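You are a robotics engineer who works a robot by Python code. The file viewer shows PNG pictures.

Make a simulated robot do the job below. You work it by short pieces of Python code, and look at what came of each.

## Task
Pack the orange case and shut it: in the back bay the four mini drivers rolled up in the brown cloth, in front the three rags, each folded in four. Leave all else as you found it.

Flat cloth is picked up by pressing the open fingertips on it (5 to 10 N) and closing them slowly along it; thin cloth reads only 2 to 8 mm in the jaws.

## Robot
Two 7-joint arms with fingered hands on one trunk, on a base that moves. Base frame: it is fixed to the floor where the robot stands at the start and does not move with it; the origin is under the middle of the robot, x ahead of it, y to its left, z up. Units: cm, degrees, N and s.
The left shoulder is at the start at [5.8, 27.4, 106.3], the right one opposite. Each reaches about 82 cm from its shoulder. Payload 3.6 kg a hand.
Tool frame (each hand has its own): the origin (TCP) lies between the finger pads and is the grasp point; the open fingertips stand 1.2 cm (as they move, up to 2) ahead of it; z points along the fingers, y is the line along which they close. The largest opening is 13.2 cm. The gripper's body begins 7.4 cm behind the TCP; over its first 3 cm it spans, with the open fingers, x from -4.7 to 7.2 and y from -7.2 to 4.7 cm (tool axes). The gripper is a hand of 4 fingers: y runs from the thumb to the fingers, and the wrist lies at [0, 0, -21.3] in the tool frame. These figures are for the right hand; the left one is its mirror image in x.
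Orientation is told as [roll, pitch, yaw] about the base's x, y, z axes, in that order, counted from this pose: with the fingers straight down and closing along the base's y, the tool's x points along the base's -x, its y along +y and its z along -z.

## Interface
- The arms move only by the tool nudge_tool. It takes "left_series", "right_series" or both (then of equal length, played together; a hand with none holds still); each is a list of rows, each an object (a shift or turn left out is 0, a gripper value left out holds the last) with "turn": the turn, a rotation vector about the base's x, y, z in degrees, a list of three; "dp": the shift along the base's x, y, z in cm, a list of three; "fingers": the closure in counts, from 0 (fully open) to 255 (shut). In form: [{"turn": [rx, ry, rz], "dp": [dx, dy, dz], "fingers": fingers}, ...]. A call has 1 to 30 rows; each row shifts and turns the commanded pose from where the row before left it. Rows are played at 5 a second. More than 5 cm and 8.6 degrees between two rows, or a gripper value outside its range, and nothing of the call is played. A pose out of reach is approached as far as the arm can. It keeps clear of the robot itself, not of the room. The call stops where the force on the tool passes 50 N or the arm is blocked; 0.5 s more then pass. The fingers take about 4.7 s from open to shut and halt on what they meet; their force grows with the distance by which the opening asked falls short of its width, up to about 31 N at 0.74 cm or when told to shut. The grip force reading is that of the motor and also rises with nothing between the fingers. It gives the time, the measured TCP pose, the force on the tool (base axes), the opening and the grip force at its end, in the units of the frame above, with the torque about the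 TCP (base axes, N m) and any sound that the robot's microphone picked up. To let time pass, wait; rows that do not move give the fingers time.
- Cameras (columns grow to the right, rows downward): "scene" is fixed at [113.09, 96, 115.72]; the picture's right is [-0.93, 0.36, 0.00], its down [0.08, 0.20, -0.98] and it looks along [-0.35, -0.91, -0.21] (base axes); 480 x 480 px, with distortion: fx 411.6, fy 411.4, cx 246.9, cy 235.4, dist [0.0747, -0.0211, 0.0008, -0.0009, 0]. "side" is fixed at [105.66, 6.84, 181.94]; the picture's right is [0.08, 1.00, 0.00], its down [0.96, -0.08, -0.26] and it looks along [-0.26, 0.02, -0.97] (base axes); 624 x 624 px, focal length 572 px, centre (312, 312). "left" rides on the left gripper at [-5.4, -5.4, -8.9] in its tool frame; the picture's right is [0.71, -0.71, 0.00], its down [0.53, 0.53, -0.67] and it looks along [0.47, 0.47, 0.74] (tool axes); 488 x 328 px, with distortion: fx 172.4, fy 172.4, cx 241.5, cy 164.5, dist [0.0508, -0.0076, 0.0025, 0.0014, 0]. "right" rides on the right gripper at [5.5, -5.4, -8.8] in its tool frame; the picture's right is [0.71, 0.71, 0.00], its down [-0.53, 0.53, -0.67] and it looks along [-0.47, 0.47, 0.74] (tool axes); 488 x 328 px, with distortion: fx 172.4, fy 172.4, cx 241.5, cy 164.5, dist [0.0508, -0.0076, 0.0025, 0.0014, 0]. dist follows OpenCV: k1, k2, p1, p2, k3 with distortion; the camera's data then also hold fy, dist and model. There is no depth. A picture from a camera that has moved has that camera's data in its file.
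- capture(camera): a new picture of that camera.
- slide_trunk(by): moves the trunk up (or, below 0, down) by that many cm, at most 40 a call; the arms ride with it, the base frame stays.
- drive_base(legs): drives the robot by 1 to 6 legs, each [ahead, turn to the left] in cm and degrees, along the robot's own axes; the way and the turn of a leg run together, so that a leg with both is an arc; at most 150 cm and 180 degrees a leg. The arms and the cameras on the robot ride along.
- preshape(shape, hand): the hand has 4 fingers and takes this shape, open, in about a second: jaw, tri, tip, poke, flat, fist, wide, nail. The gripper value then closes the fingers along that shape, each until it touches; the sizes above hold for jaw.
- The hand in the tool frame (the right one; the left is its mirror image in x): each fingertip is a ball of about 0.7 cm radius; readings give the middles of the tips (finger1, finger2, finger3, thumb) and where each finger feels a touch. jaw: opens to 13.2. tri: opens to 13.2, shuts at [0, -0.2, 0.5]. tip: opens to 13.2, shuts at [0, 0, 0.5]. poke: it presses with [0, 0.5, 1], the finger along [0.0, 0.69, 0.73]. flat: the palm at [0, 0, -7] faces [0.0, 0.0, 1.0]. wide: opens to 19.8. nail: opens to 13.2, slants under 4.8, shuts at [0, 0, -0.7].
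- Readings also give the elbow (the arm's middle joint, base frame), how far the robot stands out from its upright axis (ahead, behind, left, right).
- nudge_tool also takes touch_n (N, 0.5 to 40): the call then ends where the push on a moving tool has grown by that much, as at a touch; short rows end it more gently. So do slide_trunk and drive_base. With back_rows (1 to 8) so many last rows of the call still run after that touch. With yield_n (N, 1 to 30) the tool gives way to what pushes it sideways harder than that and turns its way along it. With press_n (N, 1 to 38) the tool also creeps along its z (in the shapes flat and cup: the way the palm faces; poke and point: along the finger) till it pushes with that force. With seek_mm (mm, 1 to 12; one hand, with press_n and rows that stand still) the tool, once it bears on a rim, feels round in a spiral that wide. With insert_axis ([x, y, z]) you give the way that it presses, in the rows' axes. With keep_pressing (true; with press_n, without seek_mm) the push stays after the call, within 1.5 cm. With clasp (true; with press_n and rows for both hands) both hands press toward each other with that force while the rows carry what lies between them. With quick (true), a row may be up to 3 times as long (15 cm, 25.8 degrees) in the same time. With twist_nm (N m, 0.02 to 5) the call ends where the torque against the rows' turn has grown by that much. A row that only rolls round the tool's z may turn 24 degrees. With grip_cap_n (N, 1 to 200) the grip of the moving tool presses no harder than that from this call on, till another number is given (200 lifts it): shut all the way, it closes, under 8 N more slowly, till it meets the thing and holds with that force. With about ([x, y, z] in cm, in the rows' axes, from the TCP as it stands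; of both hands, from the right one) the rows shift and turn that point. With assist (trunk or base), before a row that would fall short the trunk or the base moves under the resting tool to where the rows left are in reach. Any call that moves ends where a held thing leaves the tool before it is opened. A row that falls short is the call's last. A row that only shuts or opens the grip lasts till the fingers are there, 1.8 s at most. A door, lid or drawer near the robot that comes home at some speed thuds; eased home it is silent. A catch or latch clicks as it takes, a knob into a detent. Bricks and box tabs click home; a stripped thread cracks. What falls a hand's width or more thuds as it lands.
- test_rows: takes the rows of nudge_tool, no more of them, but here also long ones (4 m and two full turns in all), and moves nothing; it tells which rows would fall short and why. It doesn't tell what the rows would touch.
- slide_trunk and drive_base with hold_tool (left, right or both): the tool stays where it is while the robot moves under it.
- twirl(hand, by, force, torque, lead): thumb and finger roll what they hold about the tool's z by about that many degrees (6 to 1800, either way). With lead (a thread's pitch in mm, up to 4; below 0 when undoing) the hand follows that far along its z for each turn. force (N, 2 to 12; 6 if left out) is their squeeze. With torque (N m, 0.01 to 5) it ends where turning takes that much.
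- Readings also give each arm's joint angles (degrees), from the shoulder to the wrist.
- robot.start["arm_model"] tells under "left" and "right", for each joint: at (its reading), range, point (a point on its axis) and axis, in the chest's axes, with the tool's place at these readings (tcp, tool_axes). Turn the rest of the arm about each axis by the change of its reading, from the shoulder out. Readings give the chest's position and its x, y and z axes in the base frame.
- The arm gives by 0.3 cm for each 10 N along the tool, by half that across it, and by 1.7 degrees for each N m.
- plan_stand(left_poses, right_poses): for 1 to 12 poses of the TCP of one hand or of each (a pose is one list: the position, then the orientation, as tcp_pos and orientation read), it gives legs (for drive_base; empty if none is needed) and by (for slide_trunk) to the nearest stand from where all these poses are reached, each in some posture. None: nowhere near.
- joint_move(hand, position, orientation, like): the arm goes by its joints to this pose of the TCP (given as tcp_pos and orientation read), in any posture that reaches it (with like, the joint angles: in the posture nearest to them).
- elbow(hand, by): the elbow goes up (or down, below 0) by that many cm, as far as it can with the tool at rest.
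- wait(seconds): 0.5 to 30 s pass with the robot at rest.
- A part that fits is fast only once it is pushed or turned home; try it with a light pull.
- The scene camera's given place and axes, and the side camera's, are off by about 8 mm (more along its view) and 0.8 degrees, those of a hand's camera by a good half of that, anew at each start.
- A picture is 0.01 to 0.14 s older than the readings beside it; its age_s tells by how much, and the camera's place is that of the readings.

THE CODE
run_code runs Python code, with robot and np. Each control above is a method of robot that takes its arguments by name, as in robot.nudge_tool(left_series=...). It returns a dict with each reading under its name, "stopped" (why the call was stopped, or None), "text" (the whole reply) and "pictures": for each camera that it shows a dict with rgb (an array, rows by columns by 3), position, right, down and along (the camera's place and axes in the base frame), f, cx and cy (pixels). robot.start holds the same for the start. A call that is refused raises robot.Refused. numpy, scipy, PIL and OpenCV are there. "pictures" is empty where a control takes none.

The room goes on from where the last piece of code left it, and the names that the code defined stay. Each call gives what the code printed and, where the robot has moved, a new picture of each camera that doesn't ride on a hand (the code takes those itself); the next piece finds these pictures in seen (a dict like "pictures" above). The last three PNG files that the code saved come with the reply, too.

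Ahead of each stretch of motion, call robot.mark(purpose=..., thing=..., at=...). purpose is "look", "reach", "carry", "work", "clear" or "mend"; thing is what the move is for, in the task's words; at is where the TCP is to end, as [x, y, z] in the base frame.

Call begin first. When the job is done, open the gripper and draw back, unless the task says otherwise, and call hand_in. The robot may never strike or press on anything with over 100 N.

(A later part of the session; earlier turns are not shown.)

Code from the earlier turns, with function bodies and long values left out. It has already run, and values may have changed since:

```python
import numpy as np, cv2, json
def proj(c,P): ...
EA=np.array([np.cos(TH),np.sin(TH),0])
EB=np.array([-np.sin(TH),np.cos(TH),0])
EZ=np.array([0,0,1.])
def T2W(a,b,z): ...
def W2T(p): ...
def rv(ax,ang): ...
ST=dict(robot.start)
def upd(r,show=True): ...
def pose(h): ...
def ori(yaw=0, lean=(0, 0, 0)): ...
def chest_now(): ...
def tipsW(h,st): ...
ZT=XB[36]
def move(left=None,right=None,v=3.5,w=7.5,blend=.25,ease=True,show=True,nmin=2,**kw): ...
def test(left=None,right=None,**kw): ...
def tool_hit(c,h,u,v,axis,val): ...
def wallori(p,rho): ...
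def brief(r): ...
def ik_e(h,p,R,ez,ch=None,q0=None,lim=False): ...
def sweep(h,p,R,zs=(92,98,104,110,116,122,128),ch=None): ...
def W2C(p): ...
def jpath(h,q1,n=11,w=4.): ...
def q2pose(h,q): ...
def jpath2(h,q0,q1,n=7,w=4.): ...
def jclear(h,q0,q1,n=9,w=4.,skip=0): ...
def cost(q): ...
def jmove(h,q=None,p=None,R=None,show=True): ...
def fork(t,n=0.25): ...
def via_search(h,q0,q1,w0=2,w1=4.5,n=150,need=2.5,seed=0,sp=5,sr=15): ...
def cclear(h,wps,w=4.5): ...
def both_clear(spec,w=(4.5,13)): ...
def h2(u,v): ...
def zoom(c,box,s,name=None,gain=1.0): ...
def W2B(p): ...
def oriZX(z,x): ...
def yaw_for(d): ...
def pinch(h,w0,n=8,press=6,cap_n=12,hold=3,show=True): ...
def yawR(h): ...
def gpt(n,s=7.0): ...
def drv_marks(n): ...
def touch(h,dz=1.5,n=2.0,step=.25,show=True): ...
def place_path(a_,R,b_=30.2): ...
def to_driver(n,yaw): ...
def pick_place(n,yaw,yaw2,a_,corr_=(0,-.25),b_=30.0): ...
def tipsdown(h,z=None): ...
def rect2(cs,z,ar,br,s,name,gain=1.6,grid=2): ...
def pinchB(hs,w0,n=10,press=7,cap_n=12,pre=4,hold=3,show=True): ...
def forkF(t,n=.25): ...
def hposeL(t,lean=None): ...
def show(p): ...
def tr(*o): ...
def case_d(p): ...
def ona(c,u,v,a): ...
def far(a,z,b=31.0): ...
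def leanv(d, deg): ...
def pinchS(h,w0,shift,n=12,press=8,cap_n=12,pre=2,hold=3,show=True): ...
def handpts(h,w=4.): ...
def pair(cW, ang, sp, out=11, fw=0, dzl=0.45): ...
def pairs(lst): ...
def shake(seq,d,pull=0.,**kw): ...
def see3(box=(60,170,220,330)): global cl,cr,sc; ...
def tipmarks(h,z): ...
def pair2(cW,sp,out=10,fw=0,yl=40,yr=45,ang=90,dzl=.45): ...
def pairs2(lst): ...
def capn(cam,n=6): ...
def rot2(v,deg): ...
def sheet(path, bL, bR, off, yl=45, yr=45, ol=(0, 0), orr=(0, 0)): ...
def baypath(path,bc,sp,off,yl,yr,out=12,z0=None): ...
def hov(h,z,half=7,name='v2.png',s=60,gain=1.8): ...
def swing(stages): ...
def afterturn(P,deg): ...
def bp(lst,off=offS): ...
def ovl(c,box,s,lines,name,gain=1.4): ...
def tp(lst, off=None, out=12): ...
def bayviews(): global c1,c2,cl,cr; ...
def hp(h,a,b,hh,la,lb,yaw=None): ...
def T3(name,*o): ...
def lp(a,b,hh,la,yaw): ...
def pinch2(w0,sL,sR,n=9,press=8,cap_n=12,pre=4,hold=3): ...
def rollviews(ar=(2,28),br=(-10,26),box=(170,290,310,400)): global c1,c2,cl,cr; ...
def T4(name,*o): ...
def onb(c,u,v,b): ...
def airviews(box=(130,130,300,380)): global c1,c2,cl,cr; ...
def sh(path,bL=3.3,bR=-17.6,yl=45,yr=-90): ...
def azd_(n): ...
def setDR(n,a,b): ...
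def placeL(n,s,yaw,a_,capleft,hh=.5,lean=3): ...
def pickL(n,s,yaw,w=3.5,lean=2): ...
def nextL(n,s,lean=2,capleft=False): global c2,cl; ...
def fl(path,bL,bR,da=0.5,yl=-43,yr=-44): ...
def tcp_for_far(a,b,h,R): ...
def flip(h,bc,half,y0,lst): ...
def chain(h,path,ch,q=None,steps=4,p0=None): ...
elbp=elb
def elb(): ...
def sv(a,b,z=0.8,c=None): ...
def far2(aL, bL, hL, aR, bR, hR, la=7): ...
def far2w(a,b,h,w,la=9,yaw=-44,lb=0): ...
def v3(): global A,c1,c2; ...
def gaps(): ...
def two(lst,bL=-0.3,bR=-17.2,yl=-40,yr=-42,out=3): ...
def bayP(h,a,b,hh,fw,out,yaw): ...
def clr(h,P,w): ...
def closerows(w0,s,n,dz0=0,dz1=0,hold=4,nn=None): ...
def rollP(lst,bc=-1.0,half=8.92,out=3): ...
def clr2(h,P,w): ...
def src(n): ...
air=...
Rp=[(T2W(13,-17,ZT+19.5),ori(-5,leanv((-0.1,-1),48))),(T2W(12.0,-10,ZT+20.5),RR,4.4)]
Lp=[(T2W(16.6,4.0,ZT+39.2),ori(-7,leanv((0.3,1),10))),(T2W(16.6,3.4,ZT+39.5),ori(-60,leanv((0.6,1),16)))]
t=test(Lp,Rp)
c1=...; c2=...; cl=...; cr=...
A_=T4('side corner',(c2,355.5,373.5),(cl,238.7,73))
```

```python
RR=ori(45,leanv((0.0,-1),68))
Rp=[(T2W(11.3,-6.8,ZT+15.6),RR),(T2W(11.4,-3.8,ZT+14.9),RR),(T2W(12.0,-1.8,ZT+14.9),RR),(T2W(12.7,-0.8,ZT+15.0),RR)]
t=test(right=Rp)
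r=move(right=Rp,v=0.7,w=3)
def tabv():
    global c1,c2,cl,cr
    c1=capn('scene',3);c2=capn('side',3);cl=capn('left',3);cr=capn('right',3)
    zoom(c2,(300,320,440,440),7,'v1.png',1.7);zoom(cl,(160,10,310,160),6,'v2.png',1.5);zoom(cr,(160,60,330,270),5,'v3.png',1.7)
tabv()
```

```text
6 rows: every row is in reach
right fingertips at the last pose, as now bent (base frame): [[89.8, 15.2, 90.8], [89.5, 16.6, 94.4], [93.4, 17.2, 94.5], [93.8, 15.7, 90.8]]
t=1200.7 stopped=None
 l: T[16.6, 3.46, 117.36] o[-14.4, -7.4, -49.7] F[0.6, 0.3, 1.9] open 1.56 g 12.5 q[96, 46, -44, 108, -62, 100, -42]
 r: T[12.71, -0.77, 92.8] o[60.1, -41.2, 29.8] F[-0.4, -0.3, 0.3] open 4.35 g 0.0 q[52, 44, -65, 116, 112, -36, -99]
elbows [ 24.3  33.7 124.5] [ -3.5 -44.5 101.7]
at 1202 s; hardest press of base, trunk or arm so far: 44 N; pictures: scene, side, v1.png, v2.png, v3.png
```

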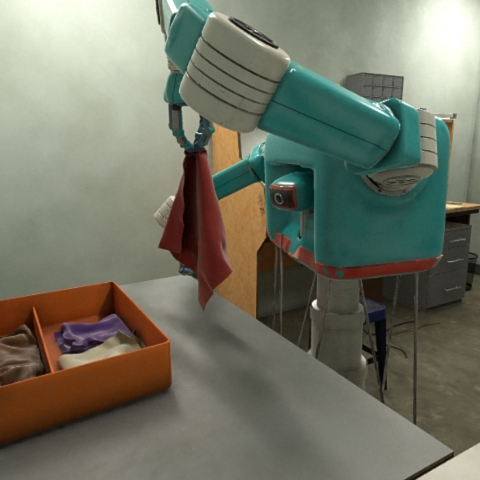

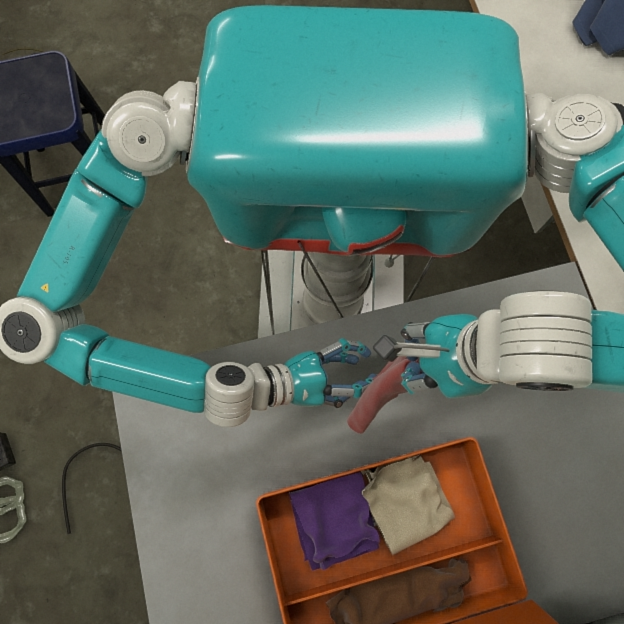

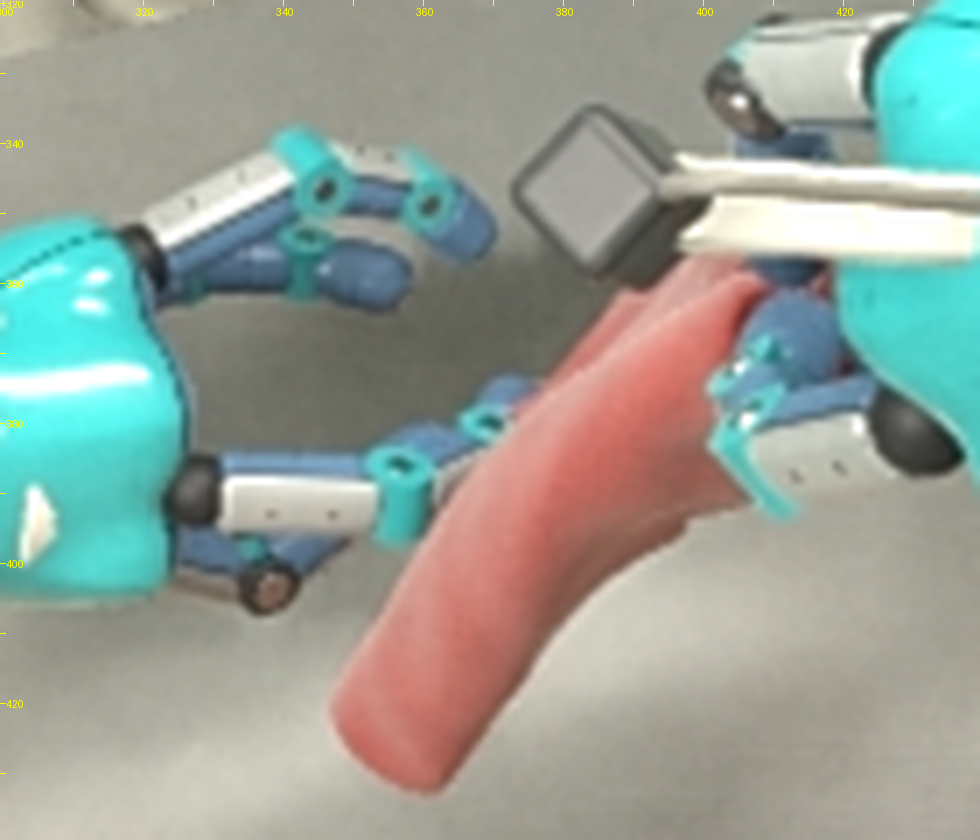

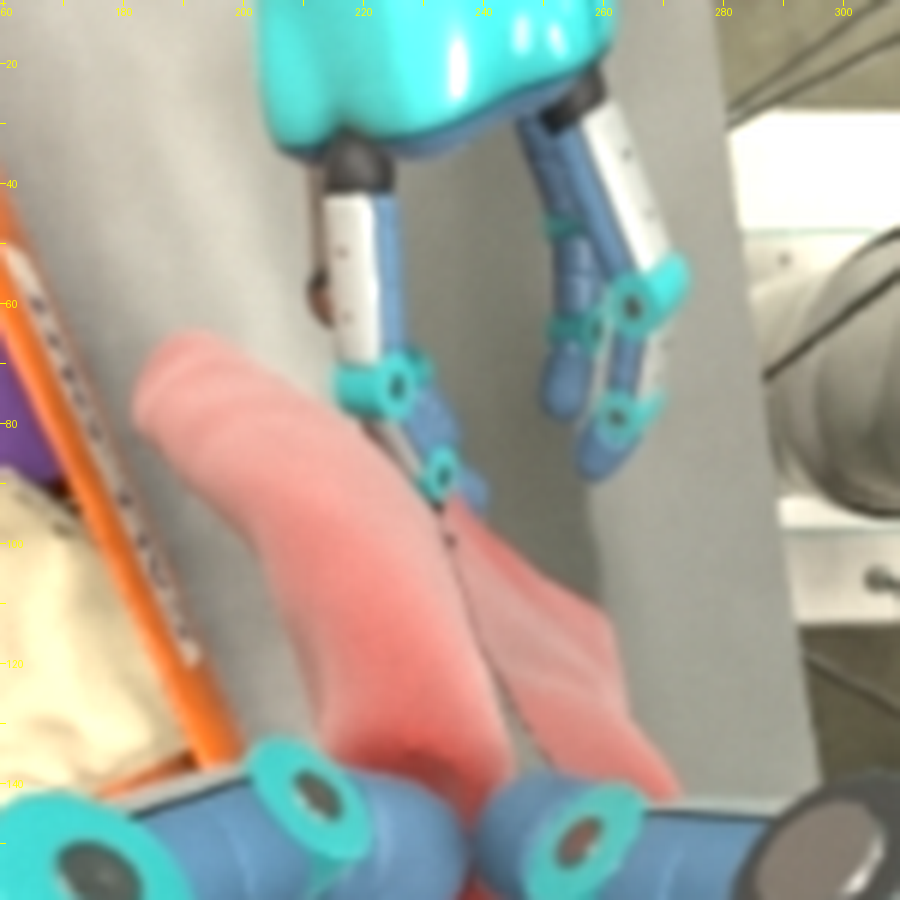

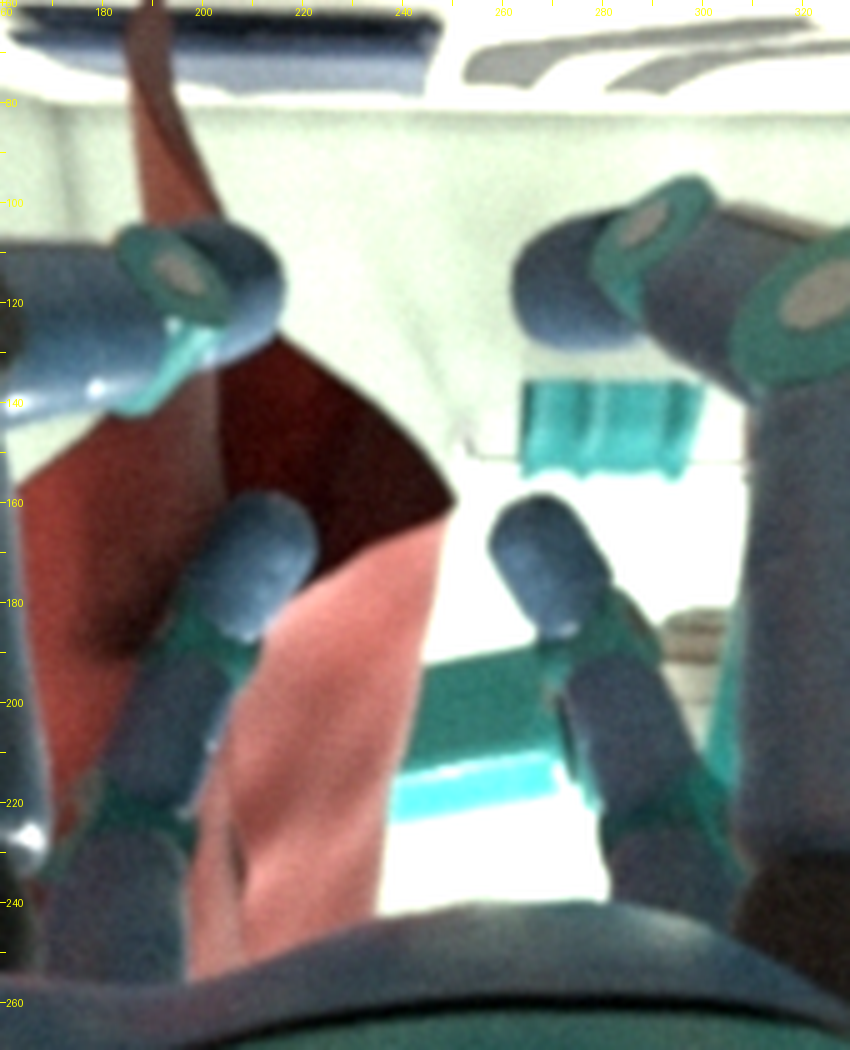

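```python
p,R=pose('right');tw=tipsW('right',ST);m=(tw[2]+tw[3])/2
print((W2T(tw[2])-[0,0,ZT]).round(1),(W2T(tw[3])-[0,0,ZT]).round(1))
Rz=rv([0,0,1],-24)
Rp=[(m+Rz@(p-m)-EA*0.7,Rz@R)]
t=test(right=Rp)
for q,e1_,e2_,el in chain('right',Rp+[(Rp[0][0]+EZ*4+EB*1,Rp[0][1])],chest_now(),p0=pose('right')):print(q.round(0),round(e1_,1),elbp('right',q,chest_now()))
if 'every row is in reach' in t['text']:
    r=move(right=Rp,v=0.6,w=3);tabv()
```

```text
[14.7  0.5 16.6] [14.7 -1.1 12.9]
6 rows: every row is in reach
right fingertips at the last pose, as now bent (base frame): [[88.9, 16.7, 90.8], [89.2, 18.2, 94.4], [93.1, 17.1, 94.5], [92.7, 15.6, 90.8]]
[ 34.  39. -56. 132.  50. -39. -45.] 0.0 [ -9. -43.  16.]
[ 38.  36. -53. 135.  50. -46. -38.] 0.0 [ -7. -42.  17.]
t=1204.2 stopped=None
 l: T[16.61, 3.46, 117.35] o[-14.4, -7.4, -49.7] F[1.1, 0.4, 1.5] open 1.56 g 13.0 q[96, 46, -45, 108, -62, 100, -42]
 r: T[11.93, 0.07, 92.82] o[60.0, -41.0, 6.1] F[-0.4, -0.2, 0.0] open 4.37 g 0.0 q[40, 42, -62, 132, 46, -34, -37]
elbows [ 24.3  33.7 124.6] [ -7.7 -44.1  97. ]
at 1204 s; hardest press of base, trunk or arm so far: 44 N; pictures: scene, side, v1.png, v2.png, v3.png
```

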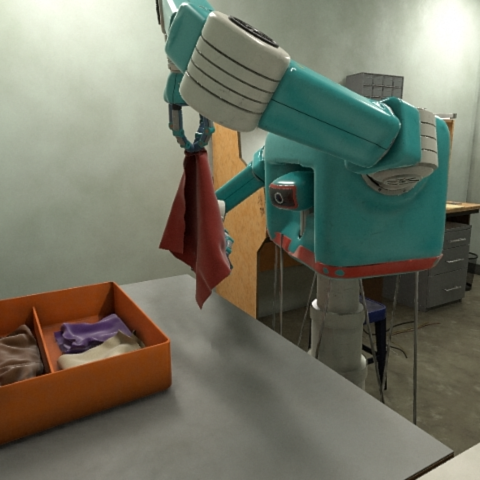

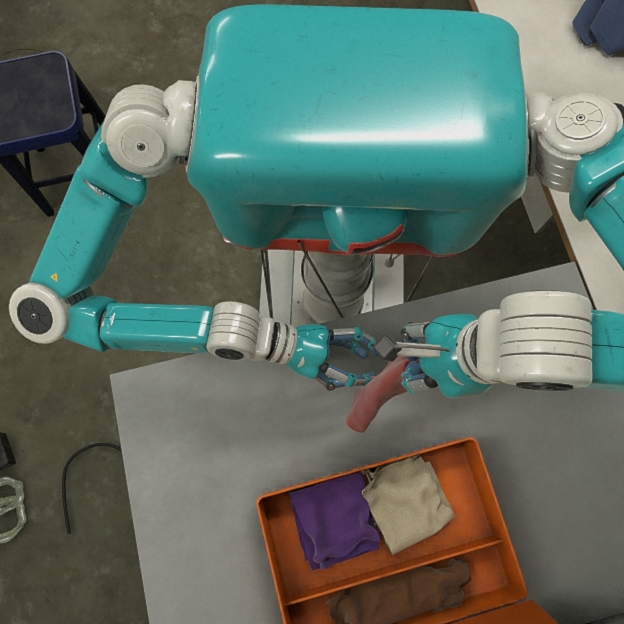

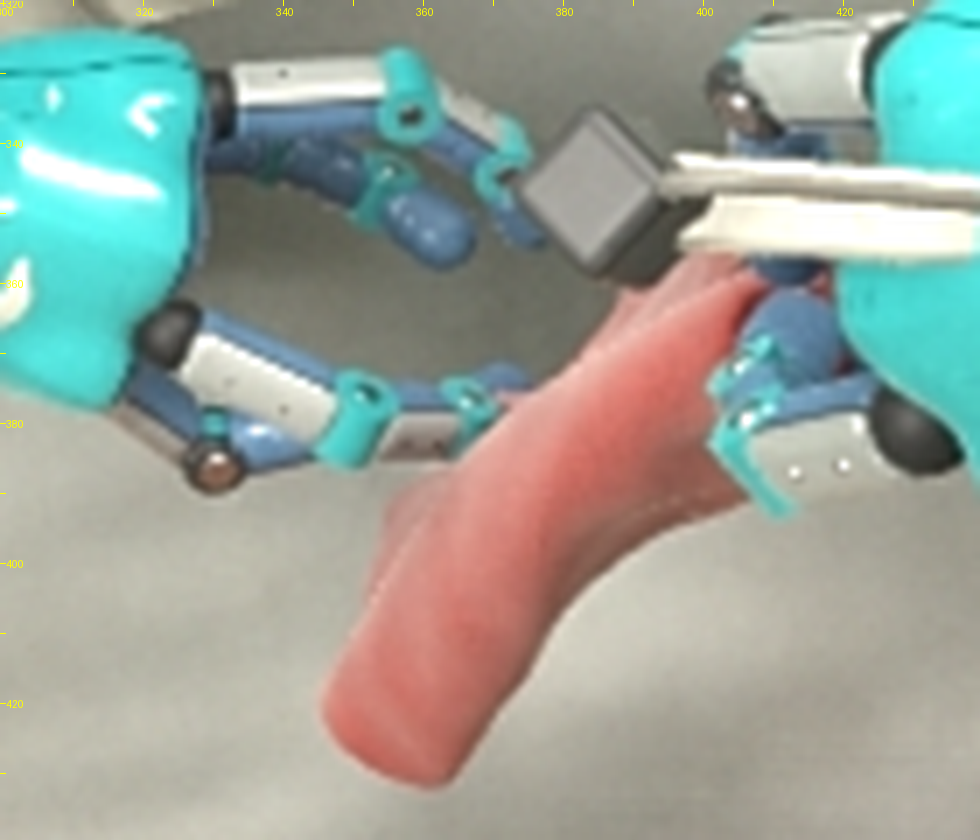

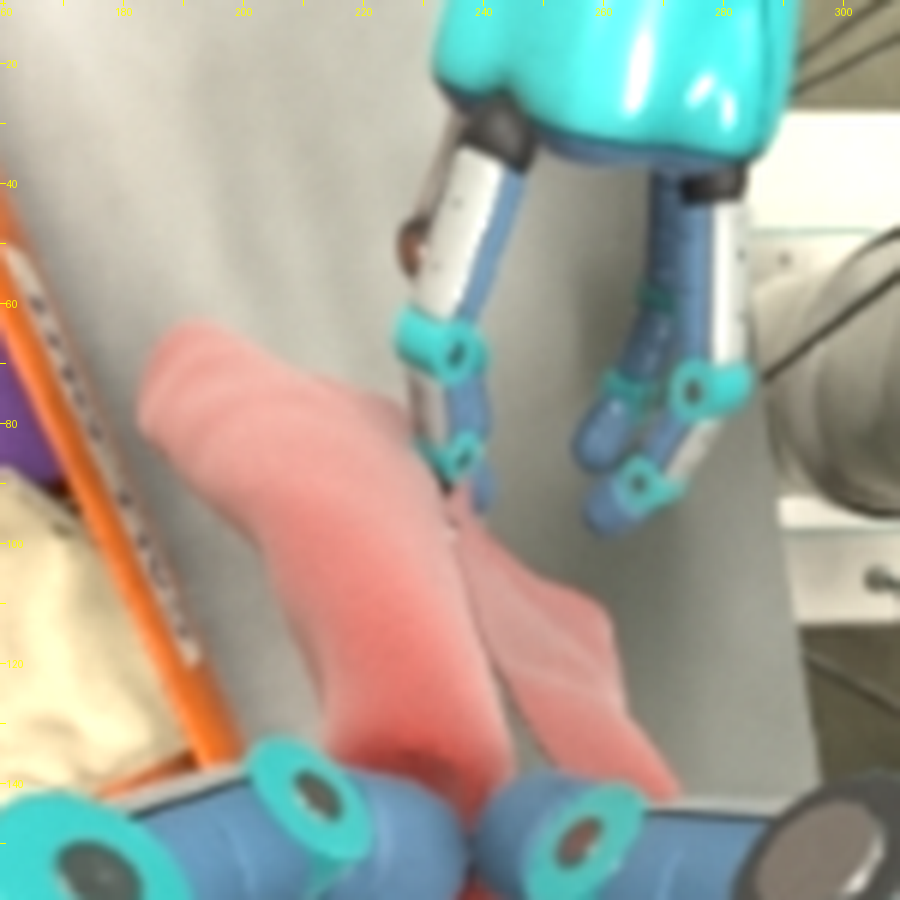

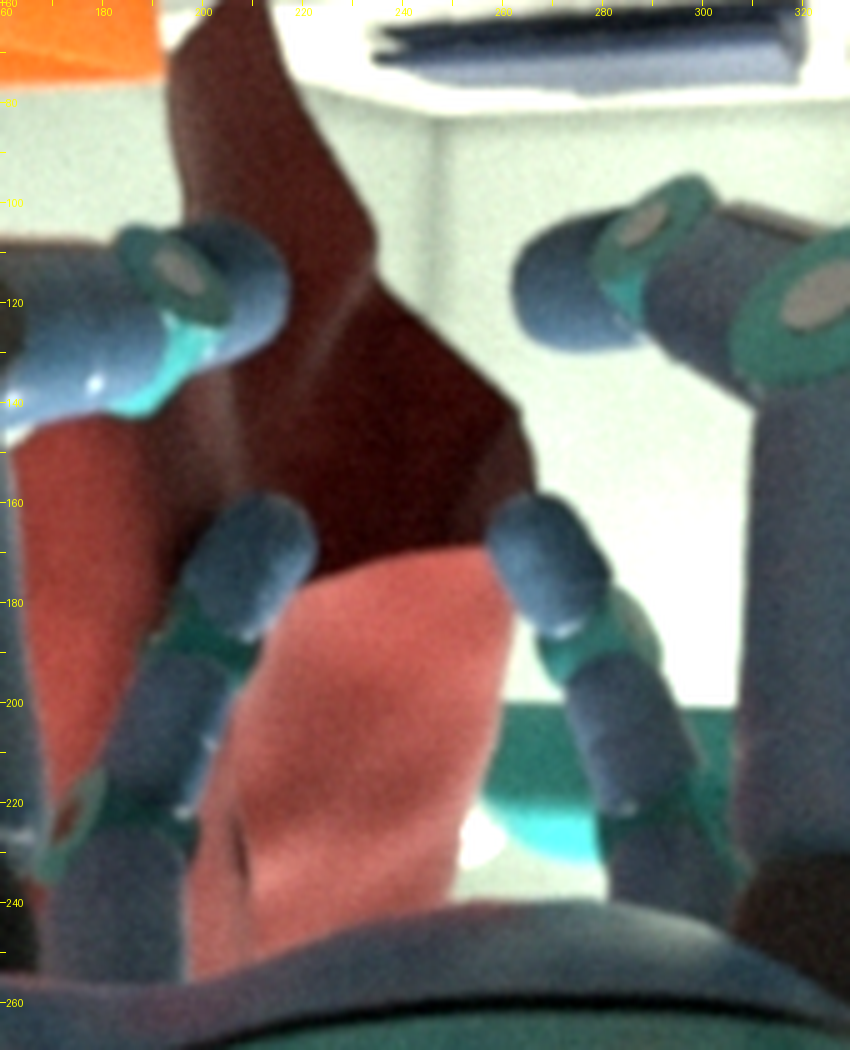

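```python
ch=chest_now()
for pos,lv in[((16.6,3.4,39.5),((0.6,1),16)),((14,5,39.5),((0,1),10)),((12,7,39.5),((-0.5,1),12)),((12,7,39.5),((0,1),0.1)),((11,8,39.5),((-1,0.3),12))]:
    P=[(T2W(*(np.array(pos)+[0,0,ZT])),ori(y,leanv(*lv))) for y in (-100,-140,-175)]
    res=chain('left',P,ch,p0=pose('left'));print(pos,lv,res[-1][0].round(0),round(res[-1][2],1),elbp('left',res[-1][0],ch))
for azw in(-45,-30):
  for yw in (0,90,-90,180):
    R=ori(azw+135+yw,leanv((np.cos(np.radians(azw)),np.sin(np.radians(azw))),66))
    P=[(T2W(11,-7,ZT+17),ori(45,leanv((0,-1),66))),(T2W(19,-4,ZT+20),R),(T2W(14,4,ZT+19),R)]
    res=chain('right',P,ch,p0=pose('right'));print(azw,yw,res[-1][0].round(0),round(res[-1][1],1),round(res[-1][2],1),elbp('right',res[-1][0],ch))
```

```text
(16.6, 3.4, 39.5) ((0.6, 1), 16) [  87.   35.  -30.  108.  -71.  113. -151.] 0.0 [25. 30. 41.]
(14, 5, 39.5) ((0, 1), 10) [  92.   37.  -33.  116.  -69.  114. -144.] 0.0 [25. 30. 44.]
(12, 7, 39.5) ((-0.5, 1), 12) [  94.   39.  -32.  124.  -68.  114. -138.] 0.0 [25. 31. 45.]
(12, 7, 39.5) ((0, 1), 0.1) [  99.   39.  -41.  116.  -60.  114. -141.] 0.0 [24. 30. 48.]
(11, 8, 39.5) ((-1, 0.3), 12) [ 102.   40.  -40.  126.  -65.  114. -135.] 0.0 [24. 30. 49.]
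-45 0 [  68.   14.  -58.   73.  129.  -89. -128.] 0.0 0.0 [  7. -30.  26.]
-45 90 [  46.   -5.  -22.   94.   93. -114. -171.] 5.5 22.1 [  1. -22.  16.]
-45 -90 [ 75.  18. -71.  74. 141. -82. -45.] 0.0 0.0 [  8. -31.  30.]
-45 180 [ 83.  20. -83.  74. 154. -77.  37.] 0.0 0.0 [  9. -31.  34.]
-30 0 [  80.    8.  -71.   57.  141.  -99. -145.] 0.0 0.0 [  9. -25.  31.]
-30 90 [  50.   -3.  -27.   91.  101. -114. -171.] 7.3 28.9 [  3. -22.  17.]
-30 -90 [ 80.   8. -72.  57. 141. -99. -55.] 0.0 0.0 [  9. -25.  31.]
-30 180 [ 85.   9. -81.  57. 150. -96.  30.] 0.0 0.0 [ 10. -25.  33.]
at 1204 s; hardest press of base, trunk or arm so far: 44 N; pictures: none, as the robot has not moved
```

```python
air()
for h in('left','right'):
    p,R=pose(h);print(h,(W2T(p)-[0,0,ZT]).round(1),np.round(ST[h+'_joint_angles'] if h+'_joint_angles' in ST else 0))
print([k for k in ST.keys()])
```

```text
left [16.6  3.5 39.5] 0
right [11.9  0.1 15. ] 0
['stopped', 'text', 'time', 'left_tcp_pos', 'left_orientation', 'left_force', 'left_wrist_torque', 'left_opening', 'left_grasp_force', 'left_shape', 'left_fingertips', 'left_joint angles', 'left_elbow', 'right_tcp_pos', 'right_orientation', 'right_force', 'right_wrist_torque', 'right_opening', 'right_grasp_force', 'right_shape', 'right_fingertips', 'right_joint angles', 'right_elbow', 'trunk travel left (down, up)', 'robot x, y, heading', 'stands out', 'chest position', 'chest axes', 'pictures', 'arm_model', "left joints allow a turn about the tool's z of", "right joints allow a turn about the tool's z of", 'left_mean force', 'right_mean force', 'right_touch', 'the left forearm leant on something, up to 66 N', 'hardest press of base, trunk or arm so far', 'stops so far', 'stopped in row 7 (left hand)', 'left hand out of reach, approached as far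 as the arm can', 'stopped in row 8 (left hand)', 'left_still pressing with', 'left_touch', 'stopped in row 6 (left hand)', 'stopped in row 3 (left hand)', 'stopped in row 5 (right hand)', 'stopped in row 12 (left hand)', 'stopped in row 5 (left hand)', 'stopped in row 4 (right hand)', 'stopped in row 4 (left hand)', 'stopped in row 6 (right hand)', 'stopped in row 10 (right hand)', 'stopped in row 9 (right hand)', 'stopped in row 7 (right hand)', 'stopped in row 2 (right hand)']
at 1204 s; hardest press of base, trunk or arm so far: 44 N; pictures: v1.png, v3.png, v2.png
```

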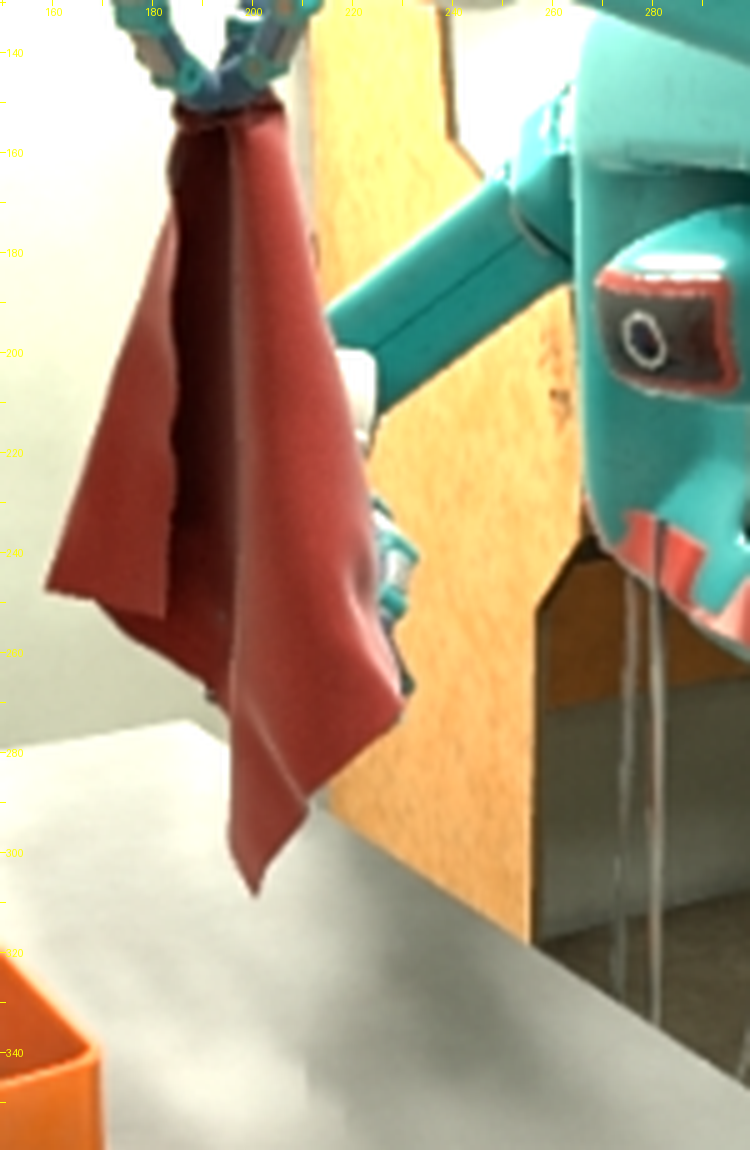

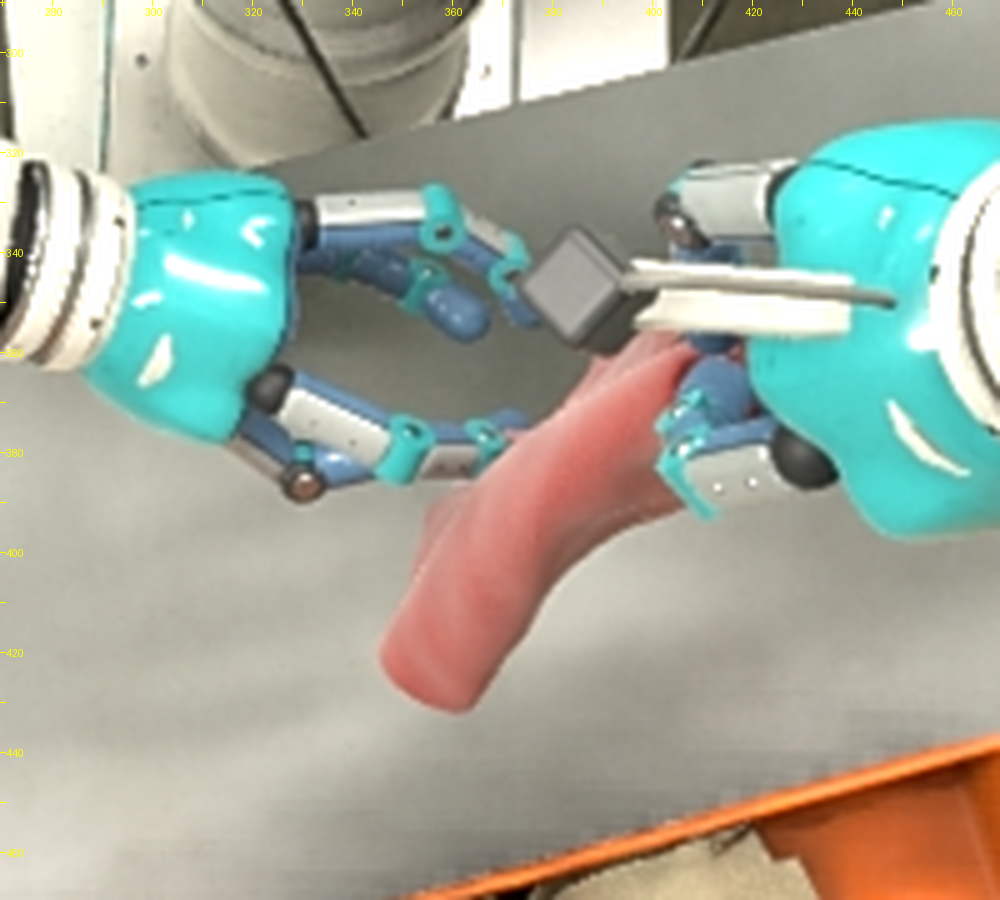

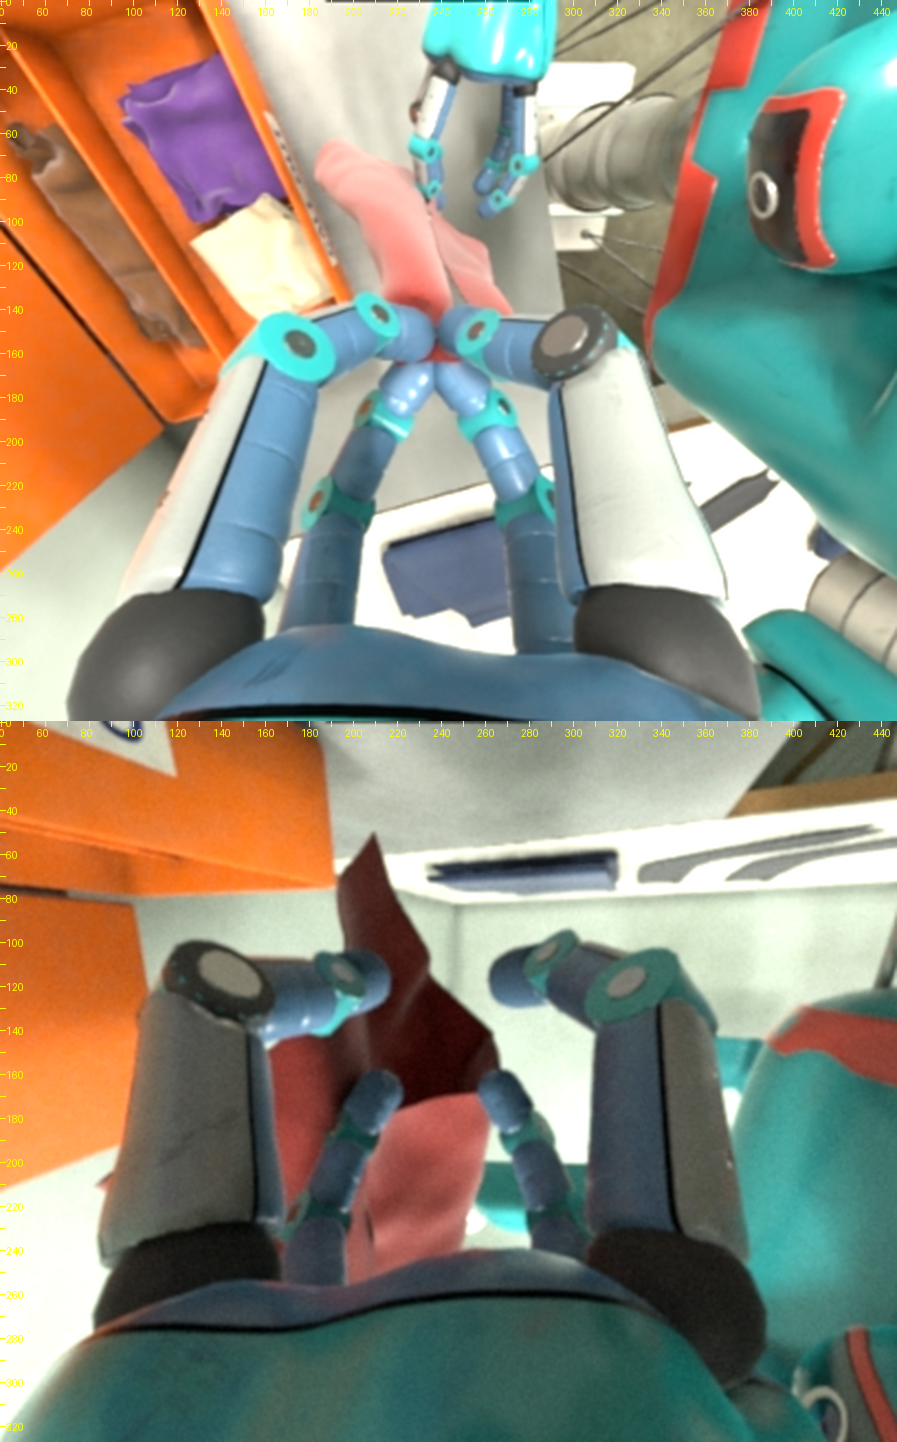

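```python
ch=chest_now()
for pos in [(16.6,3.5,39.5),(14,7,39.5),(14,7,36)]:
  for ln in [((0.6,1),16),((0,1),20),((0,1),5)]:
    path=[(T2W(pos[0],pos[1],ZT+pos[2]),ori(y,leanv(*ln))) for y in (-20,20,50,80,100)]
    o=chain('left',path,ch,p0=pose('left'))
    print(pos,ln,[(np.round(q[4:]).tolist(),round(e1,1),round(e2,1)) for q,e1,e2,_ in o[-3:]])
print(ST["left joints allow a turn about the tool's z of"],ST['left_joint angles'],ST['right_joint angles'])
test(left=[(T2W(15,7,ZT+39.5),ori(y,leanv((0.6,1),16))) for y in (0,45,90)])
```

```text
(16.6, 3.5, 39.5) ((0.6, 1), 16) [([-54.0, 87.0, 60.0], np.float64(0.0), np.float64(0.0)), ([-52.0, 84.0, 88.0], np.float64(0.0), np.float64(0.0)), ([-50.0, 82.0, 106.0], np.float64(0.0), np.float64(0.0))]
(16.6, 3.5, 39.5) ((0, 1), 20) [([-63.0, 83.0, 65.0], np.float64(0.0), np.float64(0.0)), ([-61.0, 80.0, 94.0], np.float64(0.0), np.float64(0.0)), ([-60.0, 78.0, 113.0], np.float64(0.0), np.float64(0.0))]
(16.6, 3.5, 39.5) ((0, 1), 5) [([-58.0, 93.0, 64.0], np.float64(0.0), np.float64(0.0)), ([-56.0, 90.0, 92.0], np.float64(0.0), np.float64(0.0)), ([-54.0, 88.0, 110.0], np.float64(0.0), np.float64(0.0))]
(14, 7, 39.5) ((0.6, 1), 16) [([-51.0, 85.0, 62.0], np.float64(0.0), np.float64(0.0)), ([-49.0, 82.0, 90.0], np.float64(0.0), np.float64(0.0)), ([-47.0, 80.0, 108.0], np.float64(0.0), np.float64(0.0))]
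(14, 7, 39.5) ((0, 1), 20) [([-59.0, 82.0, 68.0], np.float64(0.0), np.float64(0.0)), ([-57.0, 79.0, 96.0], np.float64(0.0), np.float64(0.0)), ([-56.0, 77.0, 114.0], np.float64(0.0), np.float64(0.0))]
(14, 7, 39.5) ((0, 1), 5) [([-54.0, 92.0, 67.0], np.float64(0.0), np.float64(0.0)), ([-52.0, 88.0, 94.0], np.float64(0.0), np.float64(0.0)), ([-51.0, 86.0, 113.0], np.float64(0.0), np.float64(0.0))]
(14, 7, 36) ((0.6, 1), 16) [([-55.0, 83.0, 64.0], np.float64(0.0), np.float64(0.0)), ([-53.0, 80.0, 92.0], np.float64(0.0), np.float64(0.0)), ([-52.0, 78.0, 110.0], np.float64(0.0), np.float64(0.0))]
(14, 7, 36) ((0, 1), 20) [([-64.0, 80.0, 70.0], np.float64(0.0), np.float64(0.0)), ([-63.0, 77.0, 99.0], np.float64(0.0), np.float64(0.0)), ([-62.0, 75.0, 118.0], np.float64(0.0), np.float64(0.0))]
(14, 7, 36) ((0, 1), 5) [([-59.0, 89.0, 69.0], np.float64(0.0), np.float64(0.0)), ([-57.0, 86.0, 97.0], np.float64(0.0), np.float64(0.0)), ([-56.0, 84.0, 116.0], np.float64(0.0), np.float64(0.0))]
[130.0, -280.0] [95.9, 46.0, -44.6, 108.3, -62.5, 99.8, -41.9] [40.0, 42.2, -62.1, 132.3, 46.5, -33.7, -37.0]
22 rows: every row is in reach
left fingertips at the last pose, as now bent (base frame): [[92.5, 24.7, 116.9], [92.0, 23.6, 117.2], [92.8, 23.2, 117.4], [93.7, 23.8, 116.9]]
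at 1204 s; hardest press of base, trunk or arm so far: 44 N; pictures: scene, side
```

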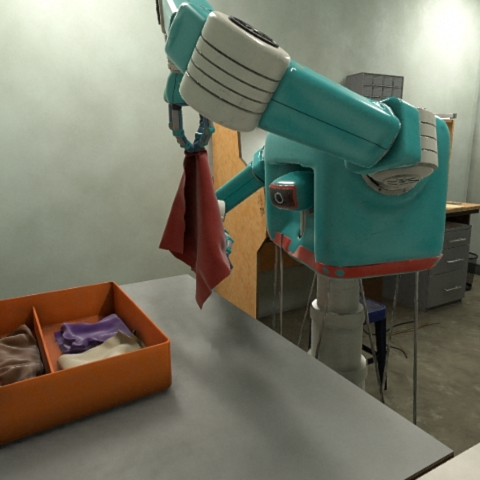

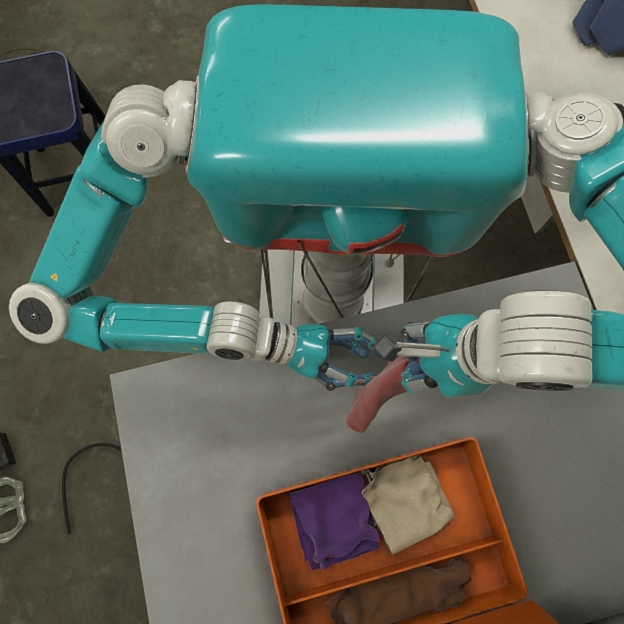

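```python
def rside(a,b,h,az,lean=66,dy=135):
    d=(np.cos(np.radians(az)),np.sin(np.radians(az)))
    return (T2W(a,b,ZT+h),ori(az+dy,leanv(d,lean)))
pl,Rl=pose('left');pr,Rr=pose('right')
L=[(pl,Rl),(T2W(15,5.5,ZT+39.5),ori(-100,leanv((0.3,1),14))),(T2W(13,7,ZT+39.5),ori(-150,leanv((0,1),12))),(T2W(12,7.5,ZT+39.5),ori(-192,leanv((-0.2,1),12)))]
for dy in (135,):
    R=[rside(9.5,-7,17,-112,66,dy),rside(12,-8,18,-92,66,dy),rside(16,-6,19,-68,66,dy),rside(17.5,-1.5,20,-48,66,dy)]
    for h,P in(('left',L),('right',R)):
        for q,e1,e2,_ in chain(h,P,ch,p0=pose(h)): print(h,q.round(0),round(e1,1),round(e2,1),elbp(h,q,ch))
    both_clear({'left':L,'right':R},(1.5,4.4))
    test(L,R)
```

```text
left [ 96.  46. -45. 108. -63. 100. -42.] 0.0 0.0 [24. 34. 47.]
left [ 93.  45. -38. 116. -65. 105. -76.] 0.0 0.0 [25. 34. 45.]
left [  91.   40.  -31.  121.  -66.  112. -117.] 0.0 0.0 [25. 32. 44.]
left [  91.   39.  -29.  124.  -67.  114. -155.] 0.0 0.0 [25. 31. 44.]
right [ 45.  62. -65. 139.  65. -23. -47.] 0.0 0.0 [-11. -51.  27.]
right [  46.   54.  -53.  120.  117.  -45. -100.] 0.0 0.0 [ -8. -49.  26.]
right [  58.   37.  -54.   92.  129.  -74. -120.] 0.0 0.0 [  0. -42.  25.]
right [  69.   20.  -57.   68.  132.  -93. -132.] 0.0 0.0 [  7. -33.  28.]
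min hands, caseL, caseR, tableL, tableR [16.9 30.9  6.1 38.   9.2]
23 rows: every row is in reach
left fingertips at the last pose, as now bent (base frame): [[88.7, 23.8, 117.0], [89.7, 23.1, 117.3], [90.3, 23.8, 117.3], [89.8, 24.8, 116.8]]
right fingertips at the last pose, as now bent (base frame): [[95.5, 14.1, 95.8], [94.2, 15.1, 99.4], [96.8, 18.1, 99.5], [98.1, 17.1, 95.8]]
at 1204 s; hardest press of base, trunk or arm so far: 44 N; pictures: scene, side
```

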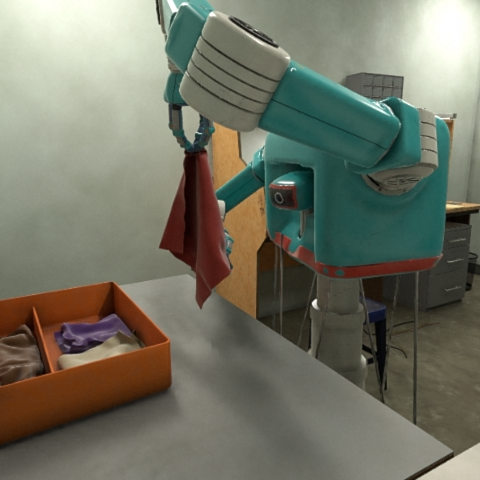

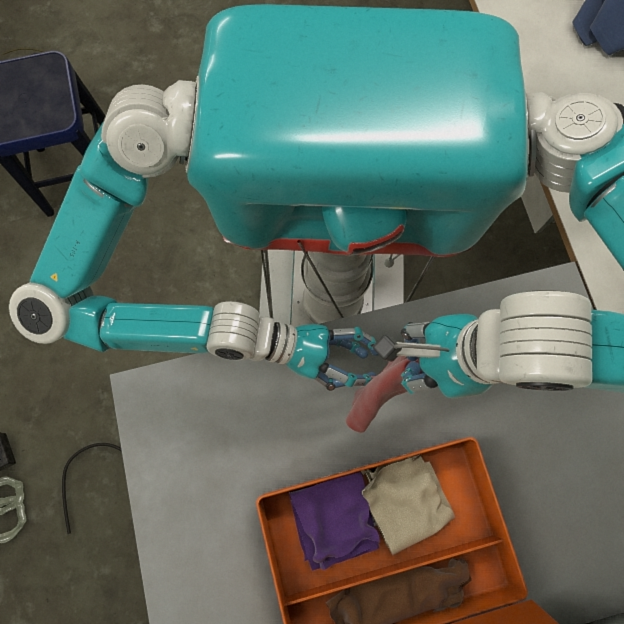

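```python
robot.mark(purpose='reach',thing='red rag, second corner',at=R[-1][0].round(1).tolist())
R[1]=R[1]+(3.4,)
move(L,R,v=2.5,w=6.5)
air((150,130,300,360),(290,270,490,470))
print(ST['left_joint angles'],ST['right_joint angles'],W2T(np.array(ST['right_elbow'])),W2T(np.array(ST['left_elbow'])))
```

```text
t=1210.1 stopped=None
 l: T[12.0, 7.47, 117.36] o[11.4, 4.3, 177.2] F[1.0, 0.3, 1.6] open 1.56 g 13.2 q[95, 46, -36, 124, -64, 106, -159]
 r: T[17.5, -1.53, 97.88] o[57.9, -40.4, 73.0] F[-0.3, -0.4, 0.5] open 3.38 g 0.0 q[73, 22, -64, 69, 138, -90, -135]
elbows [ 24.3  33.9 124.7] [  7.1 -33.2 107.5]
[95.4, 45.8, -35.5, 124.3, -63.7, 105.9, -159.3] [72.8, 22.3, -63.7, 69.3, 138.3, -89.7, -134.7] [  7.12170495 -33.24478032 107.5       ] [ 24.26202955  33.86904666 124.7       ]
at 1211 s; hardest press of base, trunk or arm so far: 44 N; pictures: scene, side, v1.png, v3.png, v2.png
```

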